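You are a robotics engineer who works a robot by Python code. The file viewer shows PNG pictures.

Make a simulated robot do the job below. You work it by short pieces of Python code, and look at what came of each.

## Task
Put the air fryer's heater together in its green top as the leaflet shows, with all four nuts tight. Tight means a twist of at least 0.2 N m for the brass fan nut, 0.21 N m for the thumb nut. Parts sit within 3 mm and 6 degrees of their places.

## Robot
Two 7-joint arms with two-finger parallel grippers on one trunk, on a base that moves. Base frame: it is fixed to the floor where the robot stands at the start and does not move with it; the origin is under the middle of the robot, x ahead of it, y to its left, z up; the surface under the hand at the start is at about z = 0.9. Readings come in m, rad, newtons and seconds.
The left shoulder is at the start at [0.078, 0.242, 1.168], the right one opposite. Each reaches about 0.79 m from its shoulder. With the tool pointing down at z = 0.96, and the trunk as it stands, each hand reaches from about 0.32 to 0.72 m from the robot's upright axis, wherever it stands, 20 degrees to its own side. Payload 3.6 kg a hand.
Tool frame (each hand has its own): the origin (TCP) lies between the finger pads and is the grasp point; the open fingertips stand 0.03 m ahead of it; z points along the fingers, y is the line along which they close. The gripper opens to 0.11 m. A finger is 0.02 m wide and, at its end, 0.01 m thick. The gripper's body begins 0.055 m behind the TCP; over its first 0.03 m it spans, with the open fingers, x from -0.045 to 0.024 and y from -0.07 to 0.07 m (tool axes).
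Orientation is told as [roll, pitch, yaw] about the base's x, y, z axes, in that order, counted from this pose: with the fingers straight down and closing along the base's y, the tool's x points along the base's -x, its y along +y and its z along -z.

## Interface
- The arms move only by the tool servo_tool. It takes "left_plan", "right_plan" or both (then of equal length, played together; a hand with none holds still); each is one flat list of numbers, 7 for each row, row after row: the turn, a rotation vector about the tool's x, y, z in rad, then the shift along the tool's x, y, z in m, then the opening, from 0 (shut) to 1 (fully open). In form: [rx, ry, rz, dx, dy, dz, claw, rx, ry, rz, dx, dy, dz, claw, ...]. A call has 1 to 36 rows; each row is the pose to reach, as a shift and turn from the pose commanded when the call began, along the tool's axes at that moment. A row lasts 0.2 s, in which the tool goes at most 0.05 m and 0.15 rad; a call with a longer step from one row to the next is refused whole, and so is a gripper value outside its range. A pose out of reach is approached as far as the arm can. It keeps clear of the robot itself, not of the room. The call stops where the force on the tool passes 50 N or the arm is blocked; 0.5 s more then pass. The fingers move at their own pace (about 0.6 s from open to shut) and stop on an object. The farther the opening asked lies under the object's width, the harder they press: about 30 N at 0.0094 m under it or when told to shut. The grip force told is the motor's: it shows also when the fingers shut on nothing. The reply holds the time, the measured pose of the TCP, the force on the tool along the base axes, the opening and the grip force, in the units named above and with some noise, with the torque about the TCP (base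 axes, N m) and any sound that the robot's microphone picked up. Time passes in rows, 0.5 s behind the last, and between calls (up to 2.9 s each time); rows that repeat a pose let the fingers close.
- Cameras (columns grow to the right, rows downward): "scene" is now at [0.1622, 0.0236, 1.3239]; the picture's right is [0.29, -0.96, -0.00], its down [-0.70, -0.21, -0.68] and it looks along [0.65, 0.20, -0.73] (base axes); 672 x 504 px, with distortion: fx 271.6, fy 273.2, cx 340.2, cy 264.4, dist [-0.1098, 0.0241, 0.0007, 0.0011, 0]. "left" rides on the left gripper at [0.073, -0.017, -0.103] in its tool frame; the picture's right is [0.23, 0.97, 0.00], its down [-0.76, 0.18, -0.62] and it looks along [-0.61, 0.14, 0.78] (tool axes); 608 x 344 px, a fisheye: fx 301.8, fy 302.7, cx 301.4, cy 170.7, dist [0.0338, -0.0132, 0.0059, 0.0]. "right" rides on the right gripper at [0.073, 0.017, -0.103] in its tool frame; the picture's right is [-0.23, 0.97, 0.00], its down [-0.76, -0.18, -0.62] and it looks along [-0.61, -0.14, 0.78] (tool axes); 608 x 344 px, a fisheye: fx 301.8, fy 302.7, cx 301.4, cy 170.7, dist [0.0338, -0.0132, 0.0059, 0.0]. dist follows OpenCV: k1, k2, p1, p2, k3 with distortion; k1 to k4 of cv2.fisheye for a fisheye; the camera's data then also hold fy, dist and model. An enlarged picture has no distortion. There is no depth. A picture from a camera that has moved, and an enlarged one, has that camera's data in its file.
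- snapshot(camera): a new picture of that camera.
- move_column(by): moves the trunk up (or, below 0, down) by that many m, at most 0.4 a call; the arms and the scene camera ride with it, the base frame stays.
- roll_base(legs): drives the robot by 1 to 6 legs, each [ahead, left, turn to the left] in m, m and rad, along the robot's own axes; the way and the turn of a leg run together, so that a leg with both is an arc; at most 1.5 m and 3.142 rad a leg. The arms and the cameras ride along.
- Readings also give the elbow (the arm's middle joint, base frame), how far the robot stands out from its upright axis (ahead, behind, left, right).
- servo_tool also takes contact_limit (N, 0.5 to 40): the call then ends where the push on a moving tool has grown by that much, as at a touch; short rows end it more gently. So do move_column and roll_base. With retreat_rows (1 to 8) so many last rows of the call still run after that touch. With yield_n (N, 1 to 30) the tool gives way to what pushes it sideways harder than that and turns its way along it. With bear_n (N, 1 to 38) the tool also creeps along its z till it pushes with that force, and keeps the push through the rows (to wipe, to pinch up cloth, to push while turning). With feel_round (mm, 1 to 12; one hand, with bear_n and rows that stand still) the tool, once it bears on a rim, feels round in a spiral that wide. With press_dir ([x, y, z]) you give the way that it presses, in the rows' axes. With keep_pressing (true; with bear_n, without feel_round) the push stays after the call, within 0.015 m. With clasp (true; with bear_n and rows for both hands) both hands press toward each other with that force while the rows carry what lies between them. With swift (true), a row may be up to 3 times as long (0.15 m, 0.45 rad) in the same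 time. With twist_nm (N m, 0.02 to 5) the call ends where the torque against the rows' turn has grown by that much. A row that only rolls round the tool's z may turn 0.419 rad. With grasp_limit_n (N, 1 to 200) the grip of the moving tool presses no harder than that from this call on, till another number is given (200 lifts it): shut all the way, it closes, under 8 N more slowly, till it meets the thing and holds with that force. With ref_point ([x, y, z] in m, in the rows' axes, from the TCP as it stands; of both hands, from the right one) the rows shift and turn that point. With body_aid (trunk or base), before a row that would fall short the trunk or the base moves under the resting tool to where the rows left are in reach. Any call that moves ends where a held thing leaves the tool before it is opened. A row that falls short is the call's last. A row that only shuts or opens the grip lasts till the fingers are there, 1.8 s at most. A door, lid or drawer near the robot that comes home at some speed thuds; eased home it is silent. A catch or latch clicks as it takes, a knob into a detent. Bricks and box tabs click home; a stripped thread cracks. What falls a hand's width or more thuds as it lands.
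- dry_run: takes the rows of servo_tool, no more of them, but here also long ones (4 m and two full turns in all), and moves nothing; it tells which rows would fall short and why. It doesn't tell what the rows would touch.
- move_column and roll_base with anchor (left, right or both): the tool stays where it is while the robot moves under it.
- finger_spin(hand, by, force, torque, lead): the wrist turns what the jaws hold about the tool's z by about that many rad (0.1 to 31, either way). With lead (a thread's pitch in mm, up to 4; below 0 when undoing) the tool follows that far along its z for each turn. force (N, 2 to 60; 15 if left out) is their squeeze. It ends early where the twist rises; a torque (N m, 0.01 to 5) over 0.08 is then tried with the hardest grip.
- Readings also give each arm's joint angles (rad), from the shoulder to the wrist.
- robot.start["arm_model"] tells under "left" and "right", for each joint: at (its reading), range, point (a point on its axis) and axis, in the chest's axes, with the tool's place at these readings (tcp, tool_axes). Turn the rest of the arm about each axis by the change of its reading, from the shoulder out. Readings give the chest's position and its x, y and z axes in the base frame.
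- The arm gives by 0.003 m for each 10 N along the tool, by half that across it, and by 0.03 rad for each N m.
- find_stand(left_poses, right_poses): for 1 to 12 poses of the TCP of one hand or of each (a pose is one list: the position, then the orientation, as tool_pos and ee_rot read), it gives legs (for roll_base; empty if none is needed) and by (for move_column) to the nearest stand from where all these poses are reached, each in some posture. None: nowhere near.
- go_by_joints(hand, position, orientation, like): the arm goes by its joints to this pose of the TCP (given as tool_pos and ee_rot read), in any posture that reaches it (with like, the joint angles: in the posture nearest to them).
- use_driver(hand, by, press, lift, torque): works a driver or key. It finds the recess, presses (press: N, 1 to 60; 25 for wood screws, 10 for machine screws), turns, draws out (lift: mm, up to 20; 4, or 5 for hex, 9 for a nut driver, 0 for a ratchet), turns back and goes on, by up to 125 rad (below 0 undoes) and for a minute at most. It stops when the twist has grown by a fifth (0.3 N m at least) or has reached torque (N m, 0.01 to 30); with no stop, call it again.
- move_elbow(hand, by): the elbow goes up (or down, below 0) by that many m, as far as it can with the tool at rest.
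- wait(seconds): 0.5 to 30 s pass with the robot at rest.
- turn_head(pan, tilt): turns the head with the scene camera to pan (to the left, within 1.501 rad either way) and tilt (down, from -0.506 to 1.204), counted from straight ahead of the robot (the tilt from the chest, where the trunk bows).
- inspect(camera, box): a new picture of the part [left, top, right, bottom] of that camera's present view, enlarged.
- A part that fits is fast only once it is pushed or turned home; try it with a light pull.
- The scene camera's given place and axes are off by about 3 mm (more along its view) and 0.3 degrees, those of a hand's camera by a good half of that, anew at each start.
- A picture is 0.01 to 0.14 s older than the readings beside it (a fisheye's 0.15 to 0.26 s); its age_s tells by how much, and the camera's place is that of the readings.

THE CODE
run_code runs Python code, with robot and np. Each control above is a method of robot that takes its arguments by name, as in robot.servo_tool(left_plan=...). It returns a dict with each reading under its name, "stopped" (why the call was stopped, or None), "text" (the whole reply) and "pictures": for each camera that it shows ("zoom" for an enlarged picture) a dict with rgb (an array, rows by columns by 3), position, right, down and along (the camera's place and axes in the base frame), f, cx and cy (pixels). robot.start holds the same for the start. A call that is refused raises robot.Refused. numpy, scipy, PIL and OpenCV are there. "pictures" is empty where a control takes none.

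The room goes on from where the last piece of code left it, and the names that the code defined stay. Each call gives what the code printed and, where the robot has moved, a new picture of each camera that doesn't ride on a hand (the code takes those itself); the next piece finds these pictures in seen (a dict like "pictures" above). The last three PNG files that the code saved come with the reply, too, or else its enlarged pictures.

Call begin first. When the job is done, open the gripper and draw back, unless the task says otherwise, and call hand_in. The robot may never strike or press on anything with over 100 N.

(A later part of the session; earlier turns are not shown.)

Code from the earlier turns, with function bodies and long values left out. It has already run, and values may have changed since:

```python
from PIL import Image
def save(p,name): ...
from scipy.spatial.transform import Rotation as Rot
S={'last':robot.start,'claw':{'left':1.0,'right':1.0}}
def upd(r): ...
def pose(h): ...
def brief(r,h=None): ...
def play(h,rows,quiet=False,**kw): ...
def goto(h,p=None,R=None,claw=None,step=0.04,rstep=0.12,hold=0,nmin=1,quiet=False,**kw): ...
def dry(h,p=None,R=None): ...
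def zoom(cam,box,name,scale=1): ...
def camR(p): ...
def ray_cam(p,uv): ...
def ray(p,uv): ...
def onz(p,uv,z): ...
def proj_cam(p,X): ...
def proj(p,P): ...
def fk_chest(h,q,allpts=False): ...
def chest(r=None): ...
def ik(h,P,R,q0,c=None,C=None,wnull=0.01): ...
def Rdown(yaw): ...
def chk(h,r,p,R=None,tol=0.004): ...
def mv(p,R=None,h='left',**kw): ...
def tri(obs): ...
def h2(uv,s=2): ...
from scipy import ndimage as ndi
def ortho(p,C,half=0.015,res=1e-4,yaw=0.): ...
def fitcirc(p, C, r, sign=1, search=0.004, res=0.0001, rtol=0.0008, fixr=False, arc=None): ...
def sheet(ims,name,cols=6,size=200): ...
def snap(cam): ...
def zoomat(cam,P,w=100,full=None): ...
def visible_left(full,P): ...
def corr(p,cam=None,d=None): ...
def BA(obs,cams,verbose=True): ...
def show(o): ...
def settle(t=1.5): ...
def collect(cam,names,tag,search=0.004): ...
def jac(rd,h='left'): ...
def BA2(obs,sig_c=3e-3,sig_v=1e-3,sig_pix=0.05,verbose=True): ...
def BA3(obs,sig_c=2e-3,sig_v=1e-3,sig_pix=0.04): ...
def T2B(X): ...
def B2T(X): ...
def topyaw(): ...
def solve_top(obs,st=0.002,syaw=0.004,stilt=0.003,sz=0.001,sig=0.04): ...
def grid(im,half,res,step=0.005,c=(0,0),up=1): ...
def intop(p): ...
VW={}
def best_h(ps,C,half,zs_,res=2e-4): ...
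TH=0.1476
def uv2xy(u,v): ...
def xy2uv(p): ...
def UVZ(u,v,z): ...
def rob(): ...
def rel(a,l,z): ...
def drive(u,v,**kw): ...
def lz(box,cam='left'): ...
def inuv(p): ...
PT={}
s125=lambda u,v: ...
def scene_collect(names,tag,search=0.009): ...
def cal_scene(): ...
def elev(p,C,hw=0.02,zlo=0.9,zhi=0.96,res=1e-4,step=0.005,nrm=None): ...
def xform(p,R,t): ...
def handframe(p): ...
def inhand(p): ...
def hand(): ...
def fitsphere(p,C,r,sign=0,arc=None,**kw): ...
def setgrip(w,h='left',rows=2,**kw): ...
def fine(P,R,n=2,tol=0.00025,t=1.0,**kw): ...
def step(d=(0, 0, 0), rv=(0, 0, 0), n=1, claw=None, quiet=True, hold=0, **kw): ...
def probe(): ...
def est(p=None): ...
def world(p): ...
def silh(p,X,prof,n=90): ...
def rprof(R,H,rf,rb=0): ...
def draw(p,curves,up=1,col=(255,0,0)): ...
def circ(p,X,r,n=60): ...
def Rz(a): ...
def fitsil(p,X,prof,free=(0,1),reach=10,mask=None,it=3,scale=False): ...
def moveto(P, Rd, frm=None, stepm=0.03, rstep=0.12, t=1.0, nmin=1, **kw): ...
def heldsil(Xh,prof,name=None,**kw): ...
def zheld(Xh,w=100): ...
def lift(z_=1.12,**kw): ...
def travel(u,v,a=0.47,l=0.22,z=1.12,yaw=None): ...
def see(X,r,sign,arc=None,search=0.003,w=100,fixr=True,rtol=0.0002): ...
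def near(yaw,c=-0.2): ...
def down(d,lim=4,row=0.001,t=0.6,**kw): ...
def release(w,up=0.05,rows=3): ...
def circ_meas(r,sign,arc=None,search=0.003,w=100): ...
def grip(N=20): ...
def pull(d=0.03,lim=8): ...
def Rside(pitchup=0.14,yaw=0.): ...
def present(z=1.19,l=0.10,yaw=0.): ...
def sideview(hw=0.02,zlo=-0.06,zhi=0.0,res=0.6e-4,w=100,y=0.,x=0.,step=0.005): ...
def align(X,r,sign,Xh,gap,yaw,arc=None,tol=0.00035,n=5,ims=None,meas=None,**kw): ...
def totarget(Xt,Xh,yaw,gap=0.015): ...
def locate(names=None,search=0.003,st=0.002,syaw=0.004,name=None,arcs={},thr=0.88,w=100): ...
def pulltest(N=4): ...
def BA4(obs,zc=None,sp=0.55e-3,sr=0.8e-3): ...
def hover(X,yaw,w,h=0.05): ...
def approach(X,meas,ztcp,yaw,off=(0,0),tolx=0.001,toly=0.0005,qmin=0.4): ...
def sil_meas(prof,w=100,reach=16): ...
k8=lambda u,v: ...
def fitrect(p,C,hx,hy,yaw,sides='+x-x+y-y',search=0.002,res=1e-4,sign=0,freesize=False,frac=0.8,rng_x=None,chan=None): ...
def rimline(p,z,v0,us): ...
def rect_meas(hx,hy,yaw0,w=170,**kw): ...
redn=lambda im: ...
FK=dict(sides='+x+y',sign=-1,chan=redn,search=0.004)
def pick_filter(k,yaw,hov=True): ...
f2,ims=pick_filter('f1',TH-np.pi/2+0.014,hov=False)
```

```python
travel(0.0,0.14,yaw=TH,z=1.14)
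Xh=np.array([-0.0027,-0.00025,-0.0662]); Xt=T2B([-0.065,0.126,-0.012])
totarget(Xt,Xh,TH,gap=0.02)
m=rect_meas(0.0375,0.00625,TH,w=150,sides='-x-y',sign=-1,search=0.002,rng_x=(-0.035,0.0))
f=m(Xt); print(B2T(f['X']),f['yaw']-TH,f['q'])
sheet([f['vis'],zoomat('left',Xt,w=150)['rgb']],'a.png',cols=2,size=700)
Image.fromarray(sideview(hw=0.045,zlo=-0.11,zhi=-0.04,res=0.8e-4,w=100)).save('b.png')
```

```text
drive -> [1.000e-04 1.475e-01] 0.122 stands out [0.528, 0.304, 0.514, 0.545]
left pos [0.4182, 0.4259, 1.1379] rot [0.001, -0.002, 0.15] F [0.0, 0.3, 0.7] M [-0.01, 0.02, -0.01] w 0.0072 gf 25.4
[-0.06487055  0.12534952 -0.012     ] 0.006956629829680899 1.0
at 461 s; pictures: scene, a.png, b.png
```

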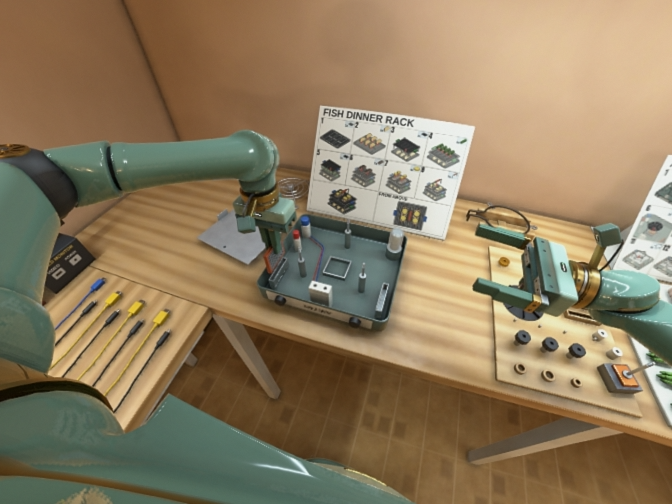

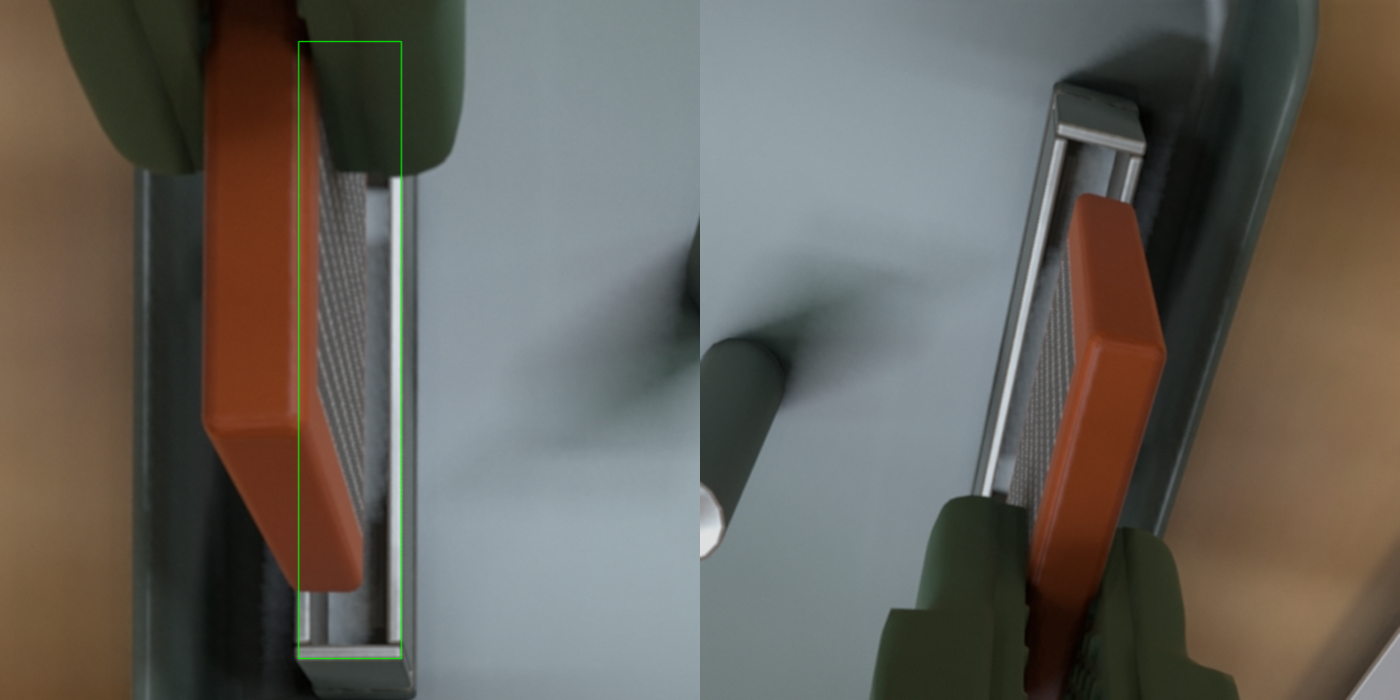

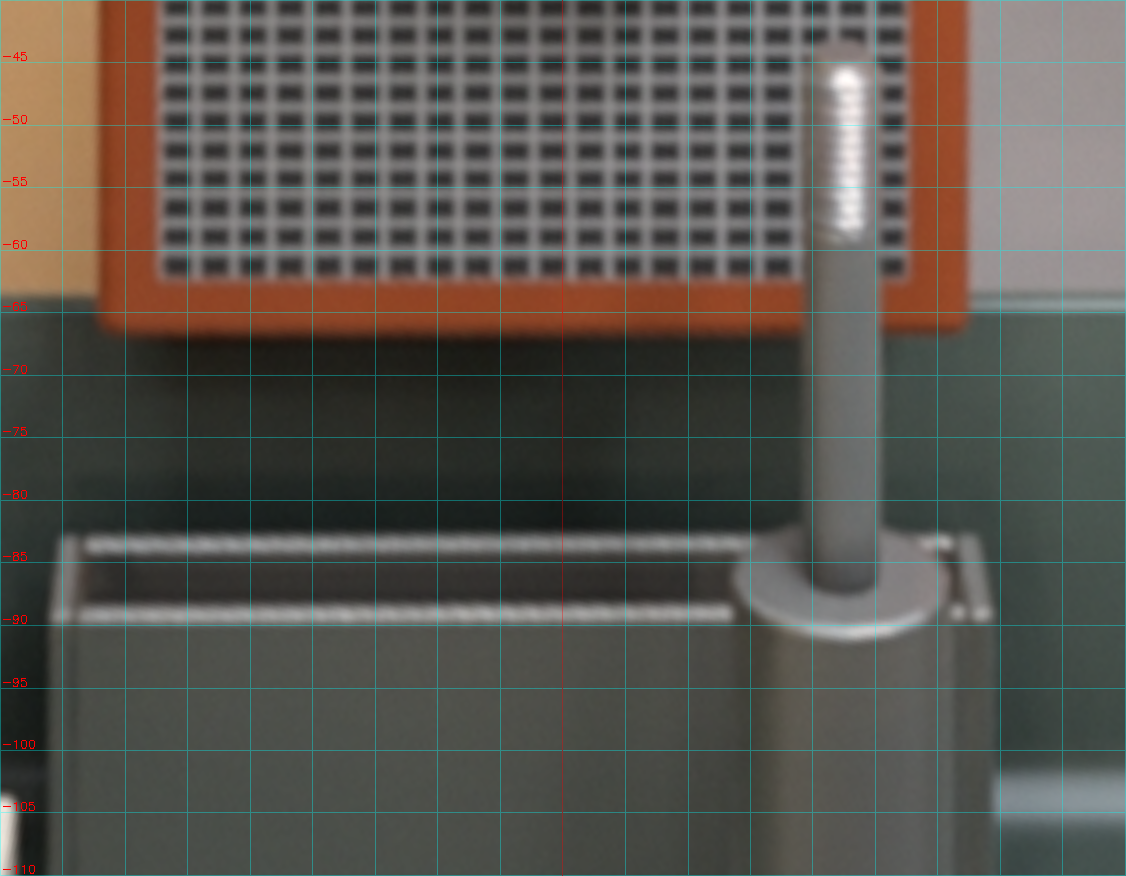

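```python
m=rect_meas(0.0375,0.0064,TH,w=150,sides='-x-y',sign=-1,search=0.002,rng_x=(-0.035,0.0))
ims=[]; f=align(Xt,0,0,Xh,0.004,TH+0.004,meas=m,ims=ims,n=4); print(f['yaw']-TH)
sv=[sideview(hw=0.045,zlo=-0.09,zhi=-0.05,res=1e-4,w=100)]
if f['ok']:
    r=down(0.012,lim=4); sv.append(sideview(hw=0.045,zlo=-0.09,zhi=-0.05,res=1e-4,w=100))
print('depth',Xt[2]-(est()[1][2]+Xh[2]))
sheet(ims,'a.png',cols=5,size=330); sheet(sv,'b.png',cols=1,size=901)
```

```text
align err mm [ -0.96  -0.17 -17.03] score 1.00 tilt [ 2.  0. -5.]
 align err mm [-0.29 -0.23  0.88] score 1.00 tilt [ 2.  0. -5.]
 align err mm [-0.33 -0.18  0.88] score 1.00 tilt [ 2.  0. -5.]
 align err mm [0.14 0.08 0.38] score 0.98 tilt [ 2.  0. -5.]
0.006658083753167593
down: stop= None [] | z 0.9939 F [1.94, 0.04, 0.14] M [-0.02, -0.12, -0.01] w 0.0072
depth 0.008760599480032938
at 469 s; pictures: scene, a.png, b.png
```

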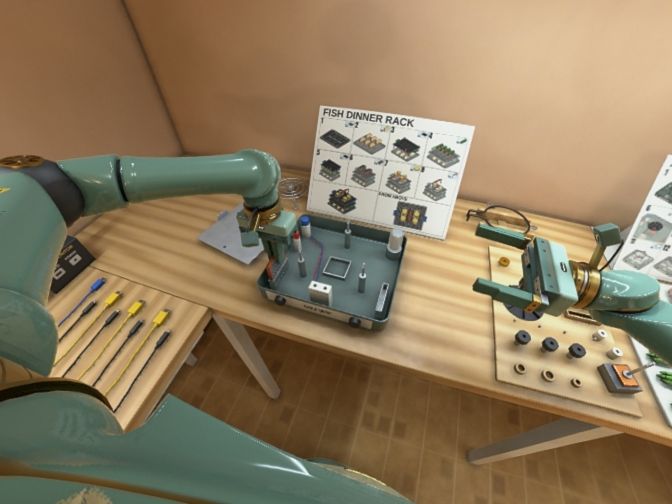

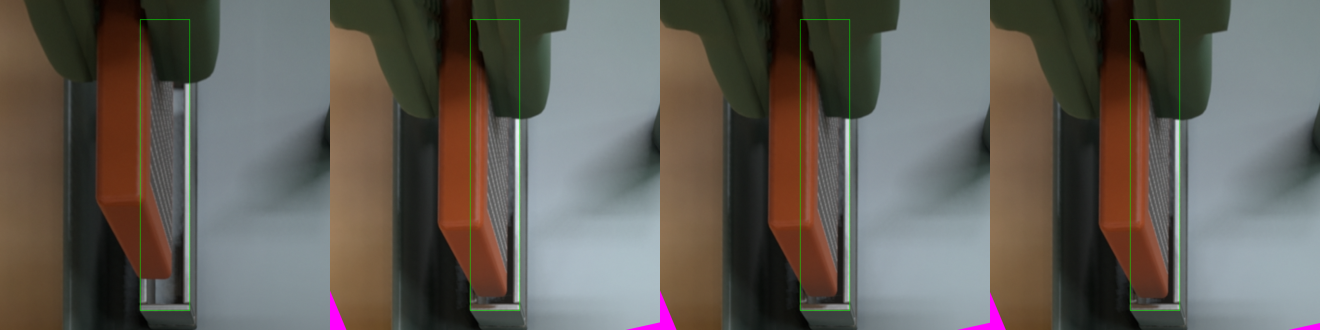

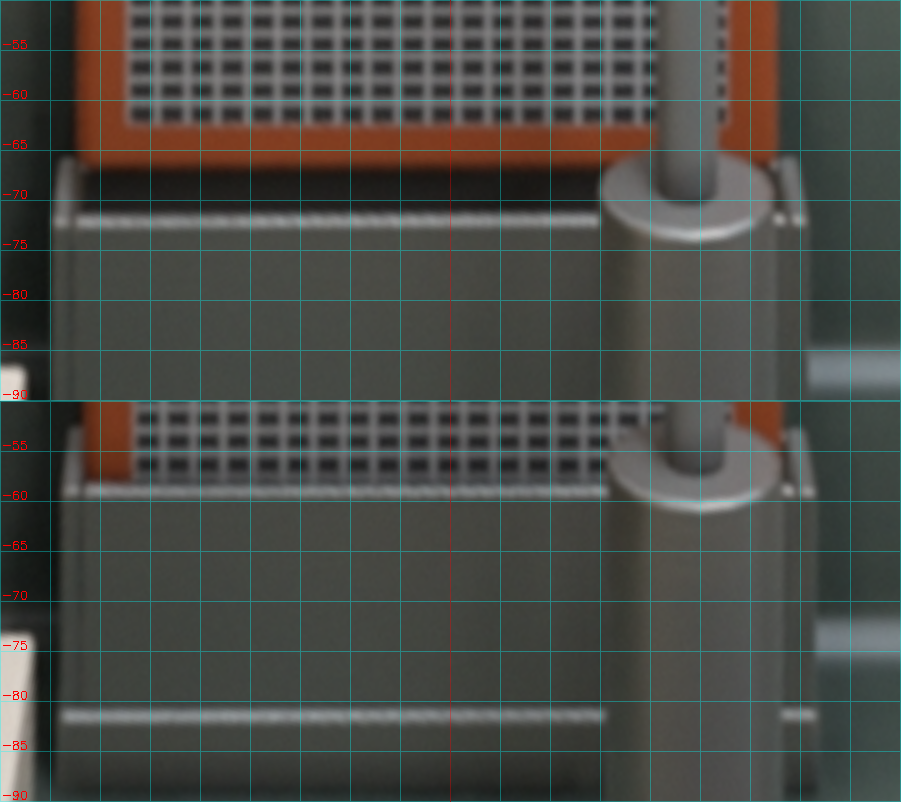

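```python
def relieve(thr=1.2):
    # step sideways along the lateral force so that it fades
    Fm=np.array(S['last'].get('left_mean force',S['last']['left_contact_force'])); Fm[2]=0
    if np.linalg.norm(Fm)>thr:
        Rh,_=est(); step(Rh.T@Fm*0.00022); r=settle(0.6); print(' relieve',Fm.round(1),'->',r['left_mean force'])
def home(Xt,Xh,dmax,lims=(6,11,14),row=0.0006):
    for lim in lims:
        relieve(); d=dmax-(Xt[2]-(est()[1][2]+Xh[2]))
        r=down(d+lim*0.0004+0.002,lim=lim,row=row); print(' depth',round(Xt[2]-(est()[1][2]+Xh[2]),4))
        if 'heard' in r['text']: return True
    return False
ok=home(Xt,Xh,0.023)
sheet([sideview(hw=0.045,zlo=-0.08,zhi=-0.0,res=1e-4,w=100),zoomat('scene',Xt+[0,0,0.01],w=70)['rgb']],'b.png',cols=2,size=700)
```

```text
relieve [1.9 0.  0. ] -> [1.82, 0.31, 0.69]
down: stop= stopped in row 27 (left hand): the force on the tool changed by as much as was asked; the commanded pose now lies on the row's line, as far along as the tool got [] | z 0.9812 F [-0.2, 0.68, 1.58] M [0.02, 0.01, 0.04] w 0.0072
 depth 0.0215
down: stop= stopped in row 10 (left hand): the force on the tool changed by as much as was asked; the commanded pose now lies on the row's line, as far along as the tool got [] | z 0.9813 F [-0.04, 0.02, 1.35] M [0.0, 0.01, 0.01] w 0.0072
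 depth 0.0214
down: stop= stopped in row 13 (left hand): the force on the tool changed by as much as was asked; the commanded pose now lies on the row's line, as far along as the tool got [] | z 0.9822 F [-0.18, 0.14, 1.42] M [-0.03, -0.01, -0.01] w 0.0072
 depth 0.0205
at 484 s; pictures: scene, b.png
```

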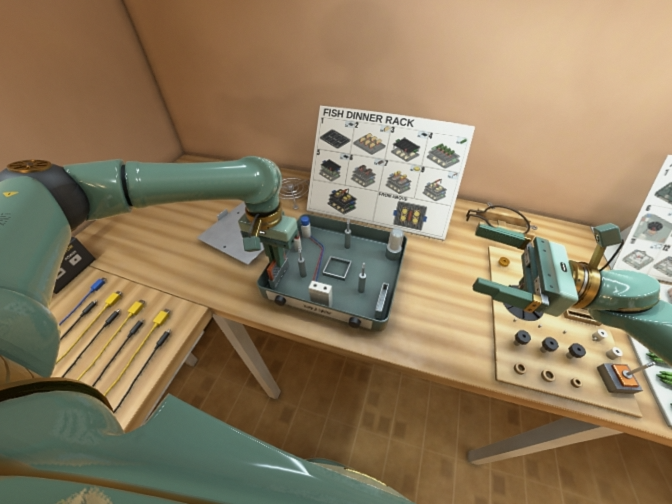

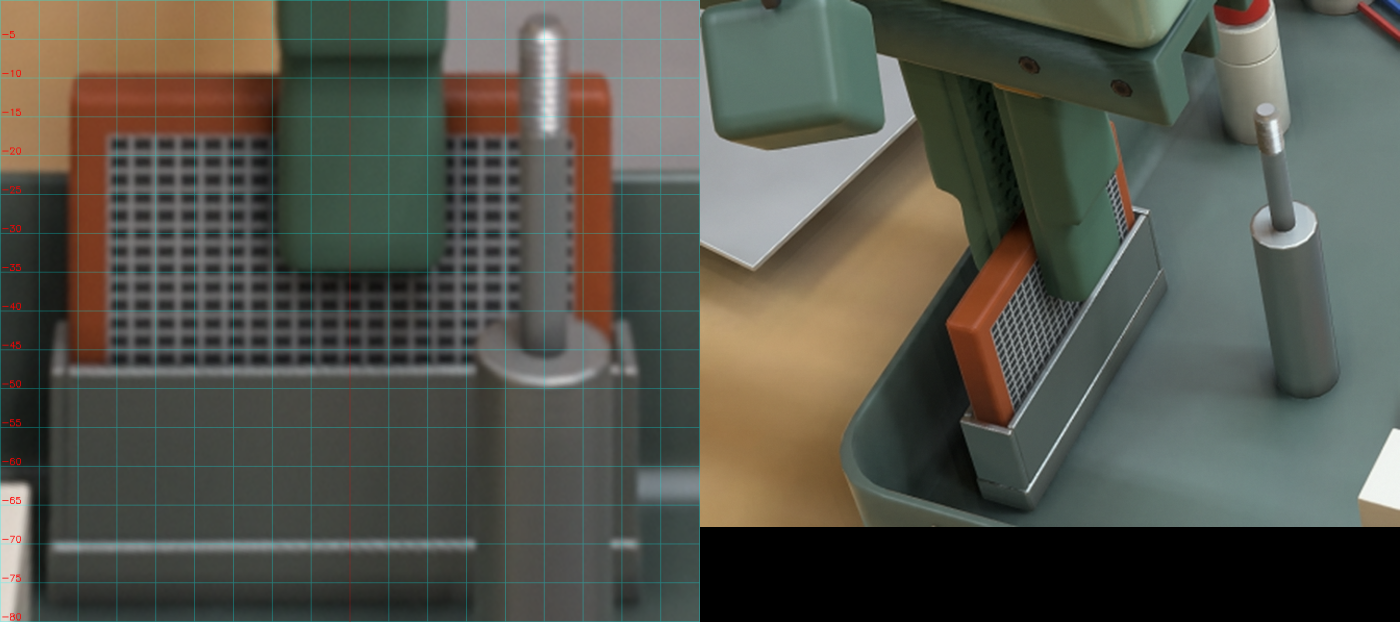

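```python
release(0.016,up=0.04); lift(1.13); settle(0.5)
ims0=[zoomat('scene',Xt+[0,0,0.01],w=70)['rgb']]
travel(0.04,-0.44,yaw=TH,z=1.13)
def pick_filter(k,yaw,hov=True):
    X=np.r_[PT[k][:2],0.9662]
    if hov:
        moveto(np.r_[X[:2],1.07],Rz(yaw),t=0,claw=0.026/0.11); moveto(np.r_[X[:2],1.02],Rz(yaw),t=1.3,stepm=0.015)
    m=rect_meas(0.0345,0.004,yaw,**FK); f=m(X); print('yaw',f['yaw']-TH+np.pi/2,xy2uv(f['X']),f['q'])
    if f['q']<0.7: return None,[f['vis']]
    Xh,ims=approach(f['X'],m,0.978,f['yaw'],qmin=0.7,toly=0.0006); ims.insert(0,f['vis'])
    if Xh is None: return None,ims
    grip(25); pull(0.04)
    return Xh,ims
Xh,ims=pick_filter('f2',TH-np.pi/2+0.015)
sheet(ims0+ims,'a.png',cols=5,size=330)
if Xh is not None:
    lift(1.12); present(z=1.18); Image.fromarray(sideview(hw=0.042,zlo=-0.075,zhi=-0.005,res=0.8e-4,w=110)).save('b.png')
```

```text
released None 0.0159 []
drive -> [ 0.0415 -0.4361] 0.13 stands out [0.528, 0.311, 0.514, 0.544]
left pos [0.5418, -0.1389, 1.1295] rot [-0.001, 0.002, 0.162] F [0.3, -0.5, 0.1] M [0.02, -0.02, -0.02] w 0.0159 gf 0.1
yaw 0.015798445497051228 [ 0.60915085 -0.26387247] 1.0
 approach err [  0.58  -1.08 -41.99] q 0.98
 approach err [ 0.63  0.62 -0.8 ] q 1.00
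 approach err [-1.38 -0.46  0.79] q 1.00
 approach err [ 0.78 -0.68 -1.08] q 1.00
 approach err [-0.24 -0.58 -0.76] q 1.00
part top in hand [ -0.22  -0.59 -12.56] uv [ 0.6094 -0.264 ]
grip w 0.007 N 25.9 F [-0.28, 0.13, 1.3] M [0.01, 0.06, 0.01]
lift None [] w 0.007 F [-0.17, -0.35, -0.04] M [-0.04, -0.05, 0.03]
at 520 s; pictures: scene, a.png, b.png
```

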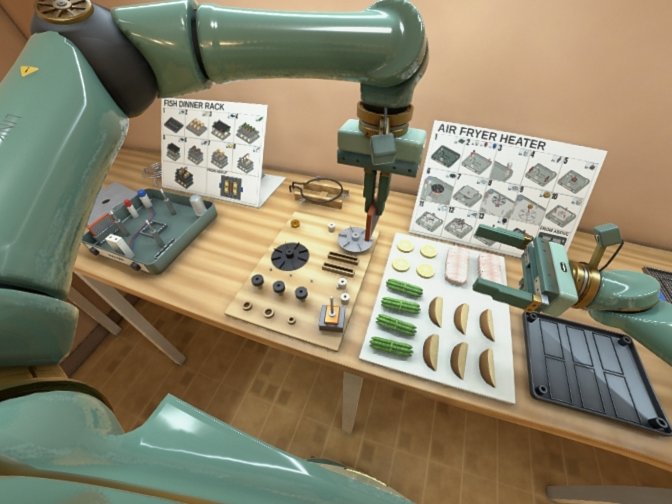

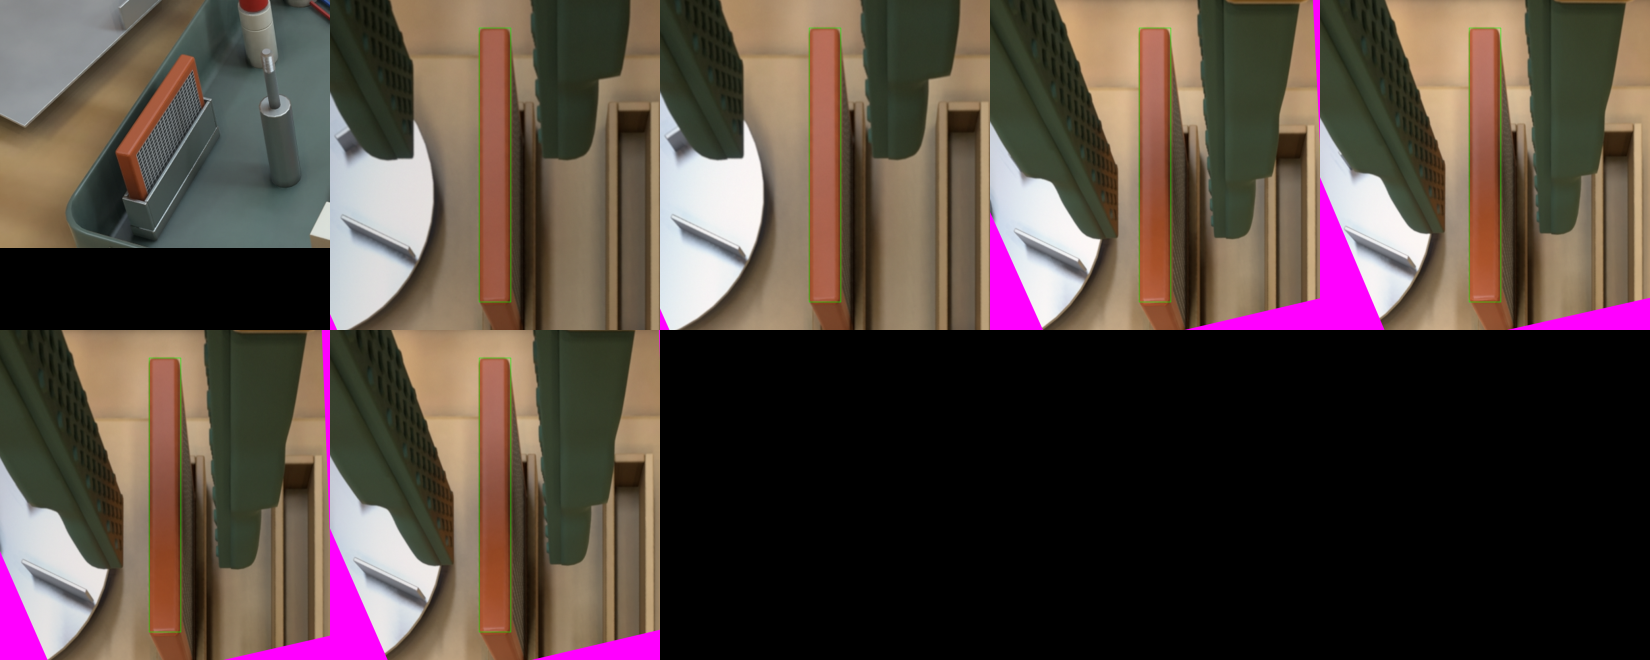

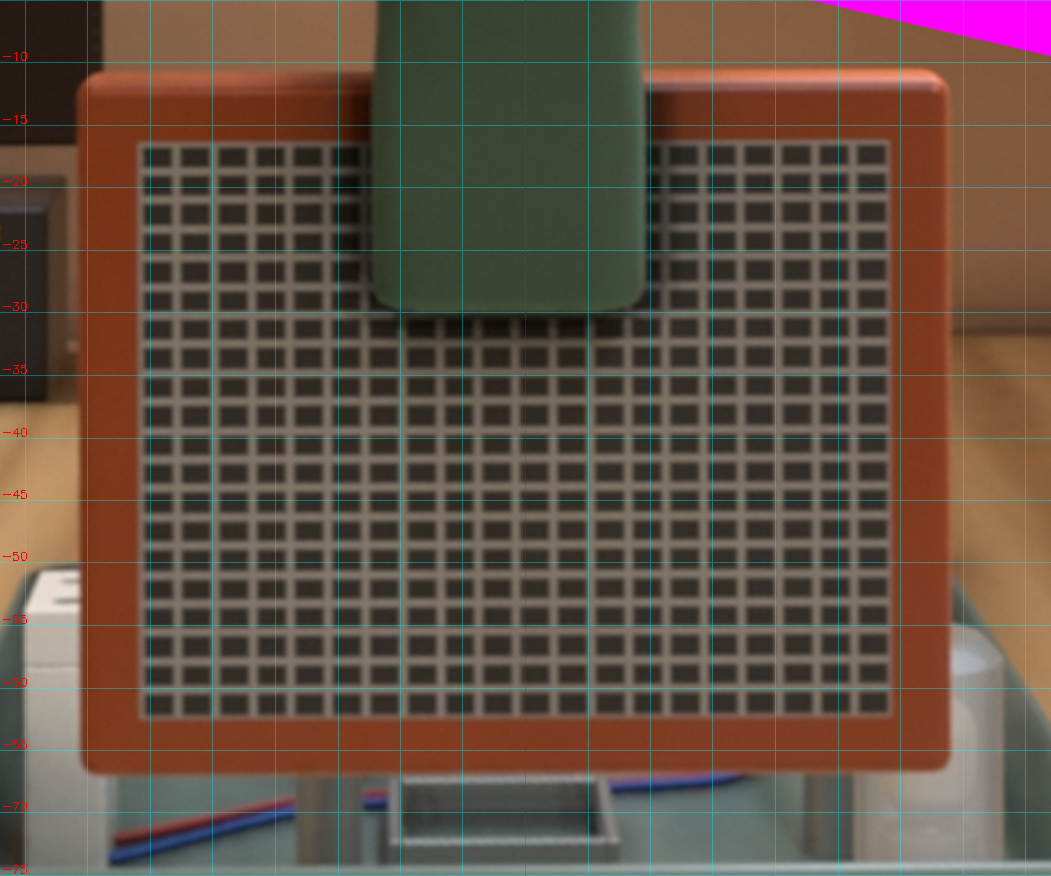

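```python
travel(0.0,0.03,yaw=TH,z=1.14)
Xh=np.array([0.00045,-0.00025,-0.0672]); Xt=T2B([-0.065,-0.126,-0.012])
totarget(Xt,Xh,TH+0.003,gap=0.02)
m=rect_meas(0.0375,0.0064,TH,w=150,sides='-x-y',sign=-1,search=0.002,rng_x=(-0.035,0.0))
ims=[]; f=align(Xt,0,0,Xh,0.004,TH+0.003,meas=m,ims=ims,n=4); print(f['yaw']-TH)
sv=[sideview(hw=0.045,zlo=-0.09,zhi=-0.05,res=1e-4,w=110)]
if f['ok']:
    r=down(0.012,lim=4); sv.append(sideview(hw=0.045,zlo=-0.09,zhi=-0.05,res=1e-4,w=110))
print('depth',Xt[2]-(est()[1][2]+Xh[2]))
sheet(ims,'a.png',cols=5,size=330); sheet(sv,'b.png',cols=1,size=901)
```

```text
drive -> [-0.0053  0.0239] 0.137 stands out [0.528, 0.314, 0.508, 0.546]
left pos [0.4285, 0.3036, 1.14] rot [0.004, 0.002, 0.148] F [-0.1, -0.3, -0.3] M [0.01, 0.03, 0.0] w 0.007 gf 25.4
 align err mm [  0.39  -1.14 -15.39] score 1.00 tilt [-4.  1.  6.]
 align err mm [ 0.66  0.94 -0.79] score 1.00 tilt [ 6.  3. -3.]
 align err mm [-0.03 -0.37 -1.15] score 1.00 tilt [ 0. -7. -3.]
 align err mm [-0.26 -0.19 -0.31] score 0.96 tilt [-4.  2.  6.]
0.005381425955926306
down: stop= None [] | z 0.9965 F [0.21, -2.43, -0.22] M [-0.17, 0.01, -0.08] w 0.007
depth 0.007154223903421908
at 539 s; pictures: scene, a.png, b.png
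```

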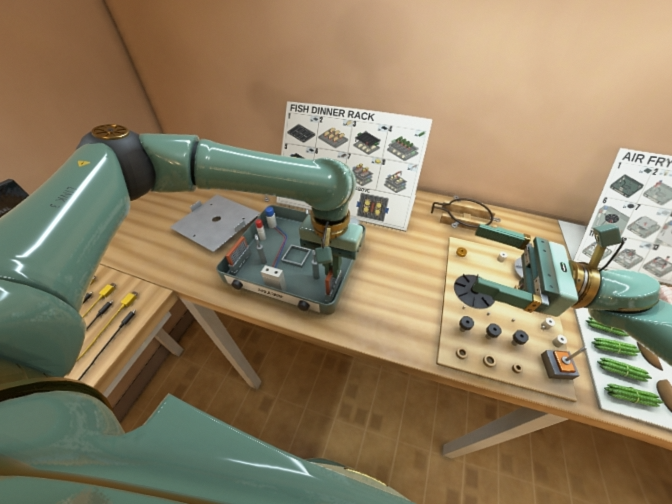

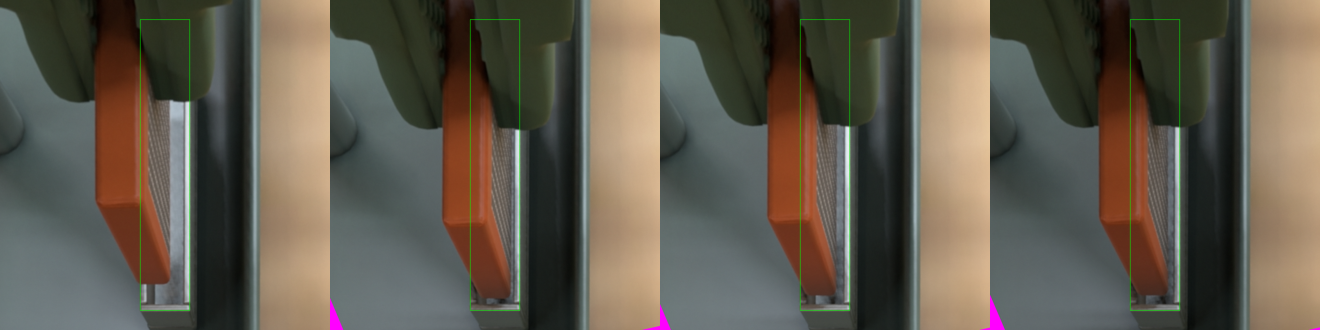

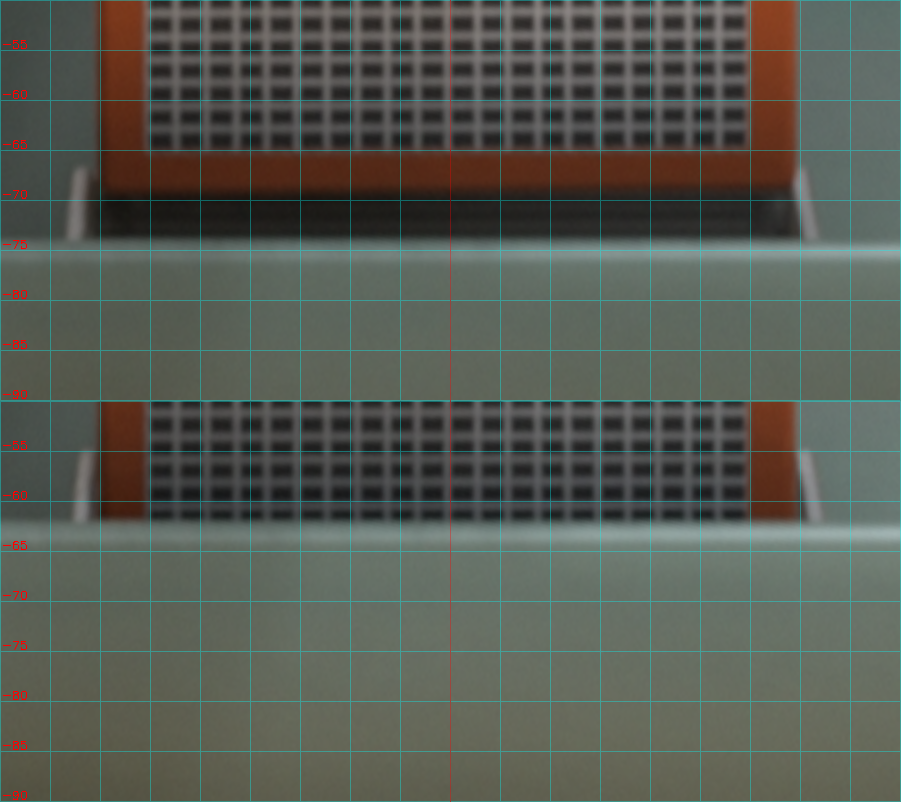

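```python
ok=home(Xt,Xh,0.023,lims=(6,12))
release(0.016,up=0.04); lift(1.13); settle(0.5)
save(zoomat('scene',T2B([0,0,0]),w=170),'b.png')
travel(-0.02,-0.47,yaw=TH,z=1.13)
moveto(UVZ(0.43,-0.29,1.10),Rz(TH),t=1.5,claw=1.0)
B1=world(lz([190,0,400,210]))
moveto(UVZ(0.435,-0.28,1.10),Rz(TH-np.pi/2),t=1.5)
B2=world(lz([190,0,400,210]))
sheet([B1['rgb'],B2['rgb']],'a.png',cols=2,size=800)
```

```text
relieve [ 0.2 -2.4  0. ] -> [-0.03, -2.73, -0.69]
down: stop= stopped in row 29 (left hand): the force on the tool changed by as much as was asked; the commanded pose now lies on the row's line, as far along as the tool got [] | z 0.9832 F [-0.23, -0.39, 1.74] M [0.02, 0.04, 0.01] w 0.007
 depth 0.0205
down: stop= stopped in row 12 (left hand): the force on the tool changed by as much as was asked; the commanded pose now lies on the row's line, as far along as the tool got [] | z 0.9832 F [-0.36, -0.71, 0.98] M [-0.09, 0.01, -0.09] w 0.007
 depth 0.0205
released None 0.0162 []
drive -> [-0.0159 -0.4644] 0.146 stands out [0.528, 0.314, 0.513, 0.544]
left pos [0.4834, -0.1768, 1.1306] rot [0.002, 0.004, 0.154] F [0.6, 0.3, -0.5] M [-0.02, -0.01, -0.02] w 0.0162 gf 0.0
at 567 s; pictures: scene, b.png, a.png
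```

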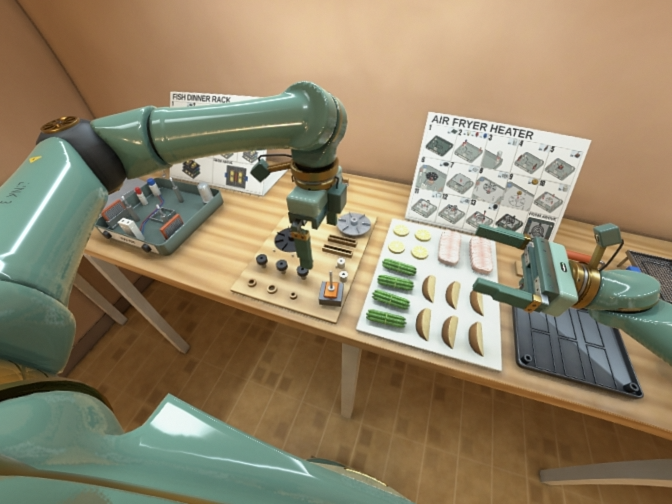

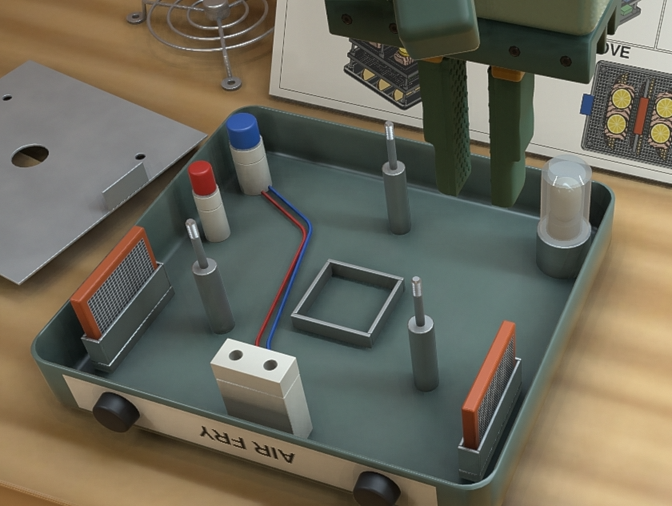

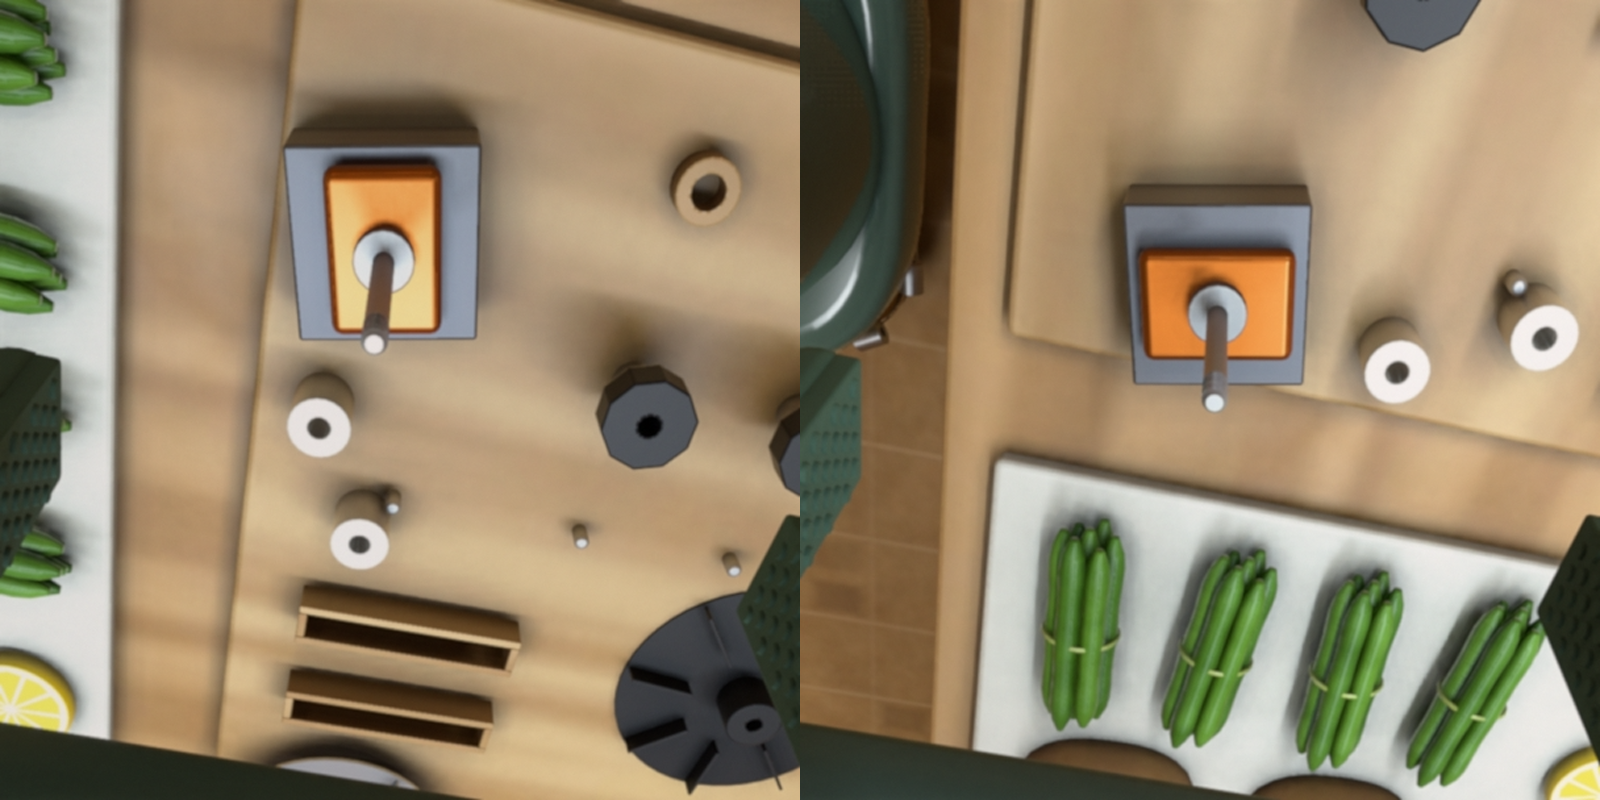

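```python
E={}
for k,a,b in [('mm',(284,148),(334,383)),('mp',(481,146),(325,205)),('pp',(477,338),(511,206)),('pm',(301,338),(503,383)),('tip',(374,343),(414,402)),('collar',(384,260),(418,313)),('sp1',(319,428),(597,372)),('sp2',(359,544),(744,338))]:
    X,e=tri([(B1,k8(*a)),(B2,k8(*b))]); E[k]=X; print(k,xy2uv(X).round(4),X[2].round(4),e)
PT['sp1']=E['sp1']
Cm=np.mean([E[k] for k in('mm','mp','pp','pm')],0); d=E['pp']-E['mp']+E['pm']-E['mm']; ym=np.arctan2(d[1],d[0]); print(Cm,xy2uv(Cm),ym-TH)
ims=[]
for p in (B1,B2):
    f=fitrect(p,Cm,0.025,0.025,ym,freesize=True); print(xy2uv(f['X']),f['yaw']-TH,f['hx'],f['hy'],f['score']); ims.append(f['vis'])
z=corr(zoomat('right',Cm+[0,0,0.03],w=120)) if zoomat('right',Cm+[0,0,0.03],w=120) else None
if z: ims.append(elev(z,Cm,0.04,0.88,1.02,2e-4))
z=corr(zoomat('scene',Cm+[0,0,0.03],w=110)); ims.append(elev(z,Cm,0.04,0.88,1.02,2e-4))
sheet(ims,'a.png',cols=4,size=401)
```

```text
mm [ 0.4171 -0.3292] 0.9318 [0.13, 0.13]
mp [ 0.4061 -0.2813] 0.9312 [0.2, 0.2]
pp [ 0.4536 -0.27  ] 0.9319 [0.33, 0.33]
pm [ 0.4654 -0.3183] 0.9298 [0.26, 0.26]
tip [ 0.4354 -0.2999] 0.9985 [0.08, 0.08]
collar [ 0.4356 -0.2998] 0.9415 [0.21, 0.21]
sp1 [ 0.4916 -0.309 ] 0.9294 [0.07, 0.07]
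sp2 [ 0.5295 -0.2898] 0.9289 [0.03, 0.03]
[ 0.47490005 -0.23238586  0.93116777] [ 0.43556066 -0.29970011] 0.22686888763362012
[ 0.43538257 -0.29989648] 0.23096375118941587 0.024268998500398566 0.024329868888812906 0.9797297297297297
[ 0.43554466 -0.30016421] 0.2335202646227592 0.024332886594119117 0.02476032202740107 0.984375
at 567 s; pictures: a.png
```

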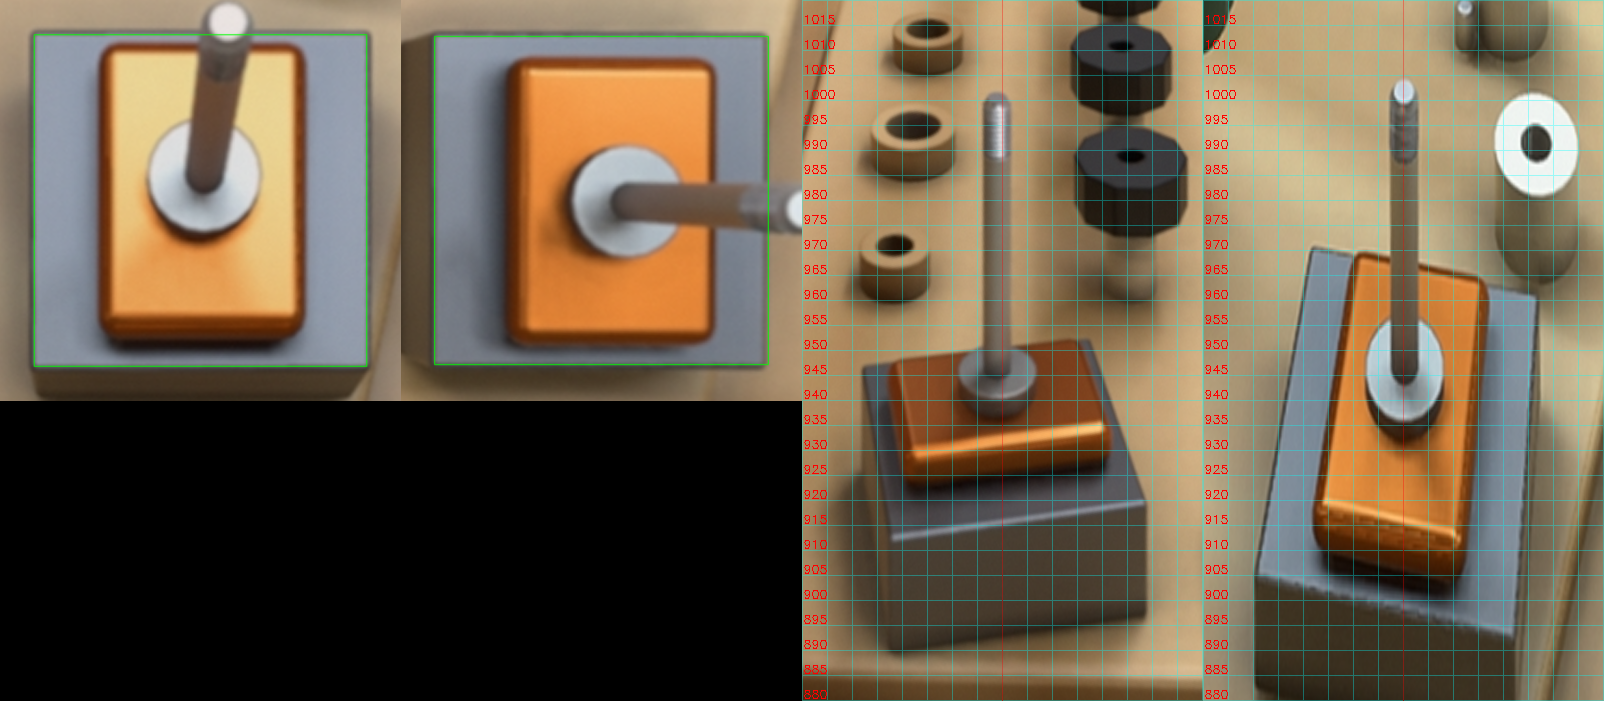

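```python
def moveto(P,Rd,frm=None,stepm=0.03,rstep=0.12,t=1.0,nmin=1,**kw):
    Rh,th=frm or est(); d=Rh.T@(np.array(P)-th); rv=Rot.from_matrix(Rh.T@Rd).as_rotvec(); a=np.linalg.norm(rv)
    if a<0.004: rv*=0
    elif a<0.012: rv*=0.5
    n=max(nmin,int(np.ceil(np.linalg.norm(d)/stepm)),int(np.ceil(np.linalg.norm(rv)/rstep)))
    r=step(d,rv,n,**kw)
    if r['stopped']: print('STOP:',r['stopped'])
    if 'heard' in r['text']: print([l for l in r['text'].split('\n') if 'heard' in l])
    if t: r=settle(t)
    e=np.linalg.norm(np.array(r['left_tool_pos'])-P)
    if e>0.006: print('!! off by',round(e,4),r['left_tool_pos'],r['left_joint angles'])
    return r
def align(X,r,sign,Xh,gap,yaw,arc=None,tol=0.00035,n=5,ims=None,meas=None,**kw):
    X=np.array(X,float); Rd=Rz(yaw) if np.isscalar(yaw) else yaw
    for i in range(n+1):
        f=meas(X) if meas else see(X,r,sign,arc,**kw); Rh,th=f['frm']; e=f['X']+[0,0,gap]-(th+Rh@Xh)
        print(' align err mm',(e@Rd*1e3).round(2),'score %.2f'%(f['score']),'tilt',(Rot.from_matrix(Rd.T@Rh).as_rotvec()*1e3).round(0))
        f['e']=e
        if ims is not None: ims.append(f['vis'])
        if f['score']<0.55: print('poor fit'); f['ok']=False; return f
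        if i==n or (np.linalg.norm(e[:2])<tol and abs(e[2])<0.0015): break
        if abs(e[2])<0.0015: e[2]=0
        if np.linalg.norm(e)<0.002: e=e*0.65
        rv=Rot.from_matrix(Rh.T@Rd).as_rotvec()
        rv*=0 if np.linalg.norm(rv)<0.007 else (0.5 if np.linalg.norm(rv)<0.014 else 1)
        d=Rh.T@e-np.cross(rv,Xh)
        r_=step(d,rv,n=max(1,int(np.ceil(np.linalg.norm(d)/0.003))),contact_limit=4)
        if r_['stopped']: print('STOP',r_['stopped']); settle(1); f['ok']=False; return f
        settle(1)
    f['ok']=np.linalg.norm(f['e'][:2])<max(0.0008,tol*1.5)
    return f
yaw=TH+0.232-np.pi/2; X=np.r_[Cm[:2],0.9325]
moveto(np.r_[X[:2],1.07],Rz(yaw),t=0,claw=0.059/0.11); moveto(np.r_[X[:2],0.99],Rz(yaw),t=1.3,stepm=0.01,contact_limit=4)
m=rect_meas(0.0245,0.0245,yaw,w=150); f=m(X); print(f['yaw']-yaw,f['q'])
Xh,ims=approach(f['X'],m,0.9545,f['yaw'],qmin=0.55,toly=0.0006)
sheet(ims+[zoomat('scene',X+[0,0,0.02],w=70)['rgb']],'a.png',cols=4,size=420)
```

```text
0.0013879689943592233 0.8410596026490066
 approach err [ -1.37   1.01 -36.46] q 0.85
 approach err [ 0.04 -1.18  0.21] q 0.67
 approach err [-0.26 -0.62  0.66] q 0.66
 approach err [ 0.66  0.85 -0.28] q 0.79
 approach err [-0.45  0.33  0.14] q 0.85
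part top in hand [ -0.39   0.33 -21.86] uv [ 0.4357 -0.2994]
at 581 s; pictures: scene, a.png
```

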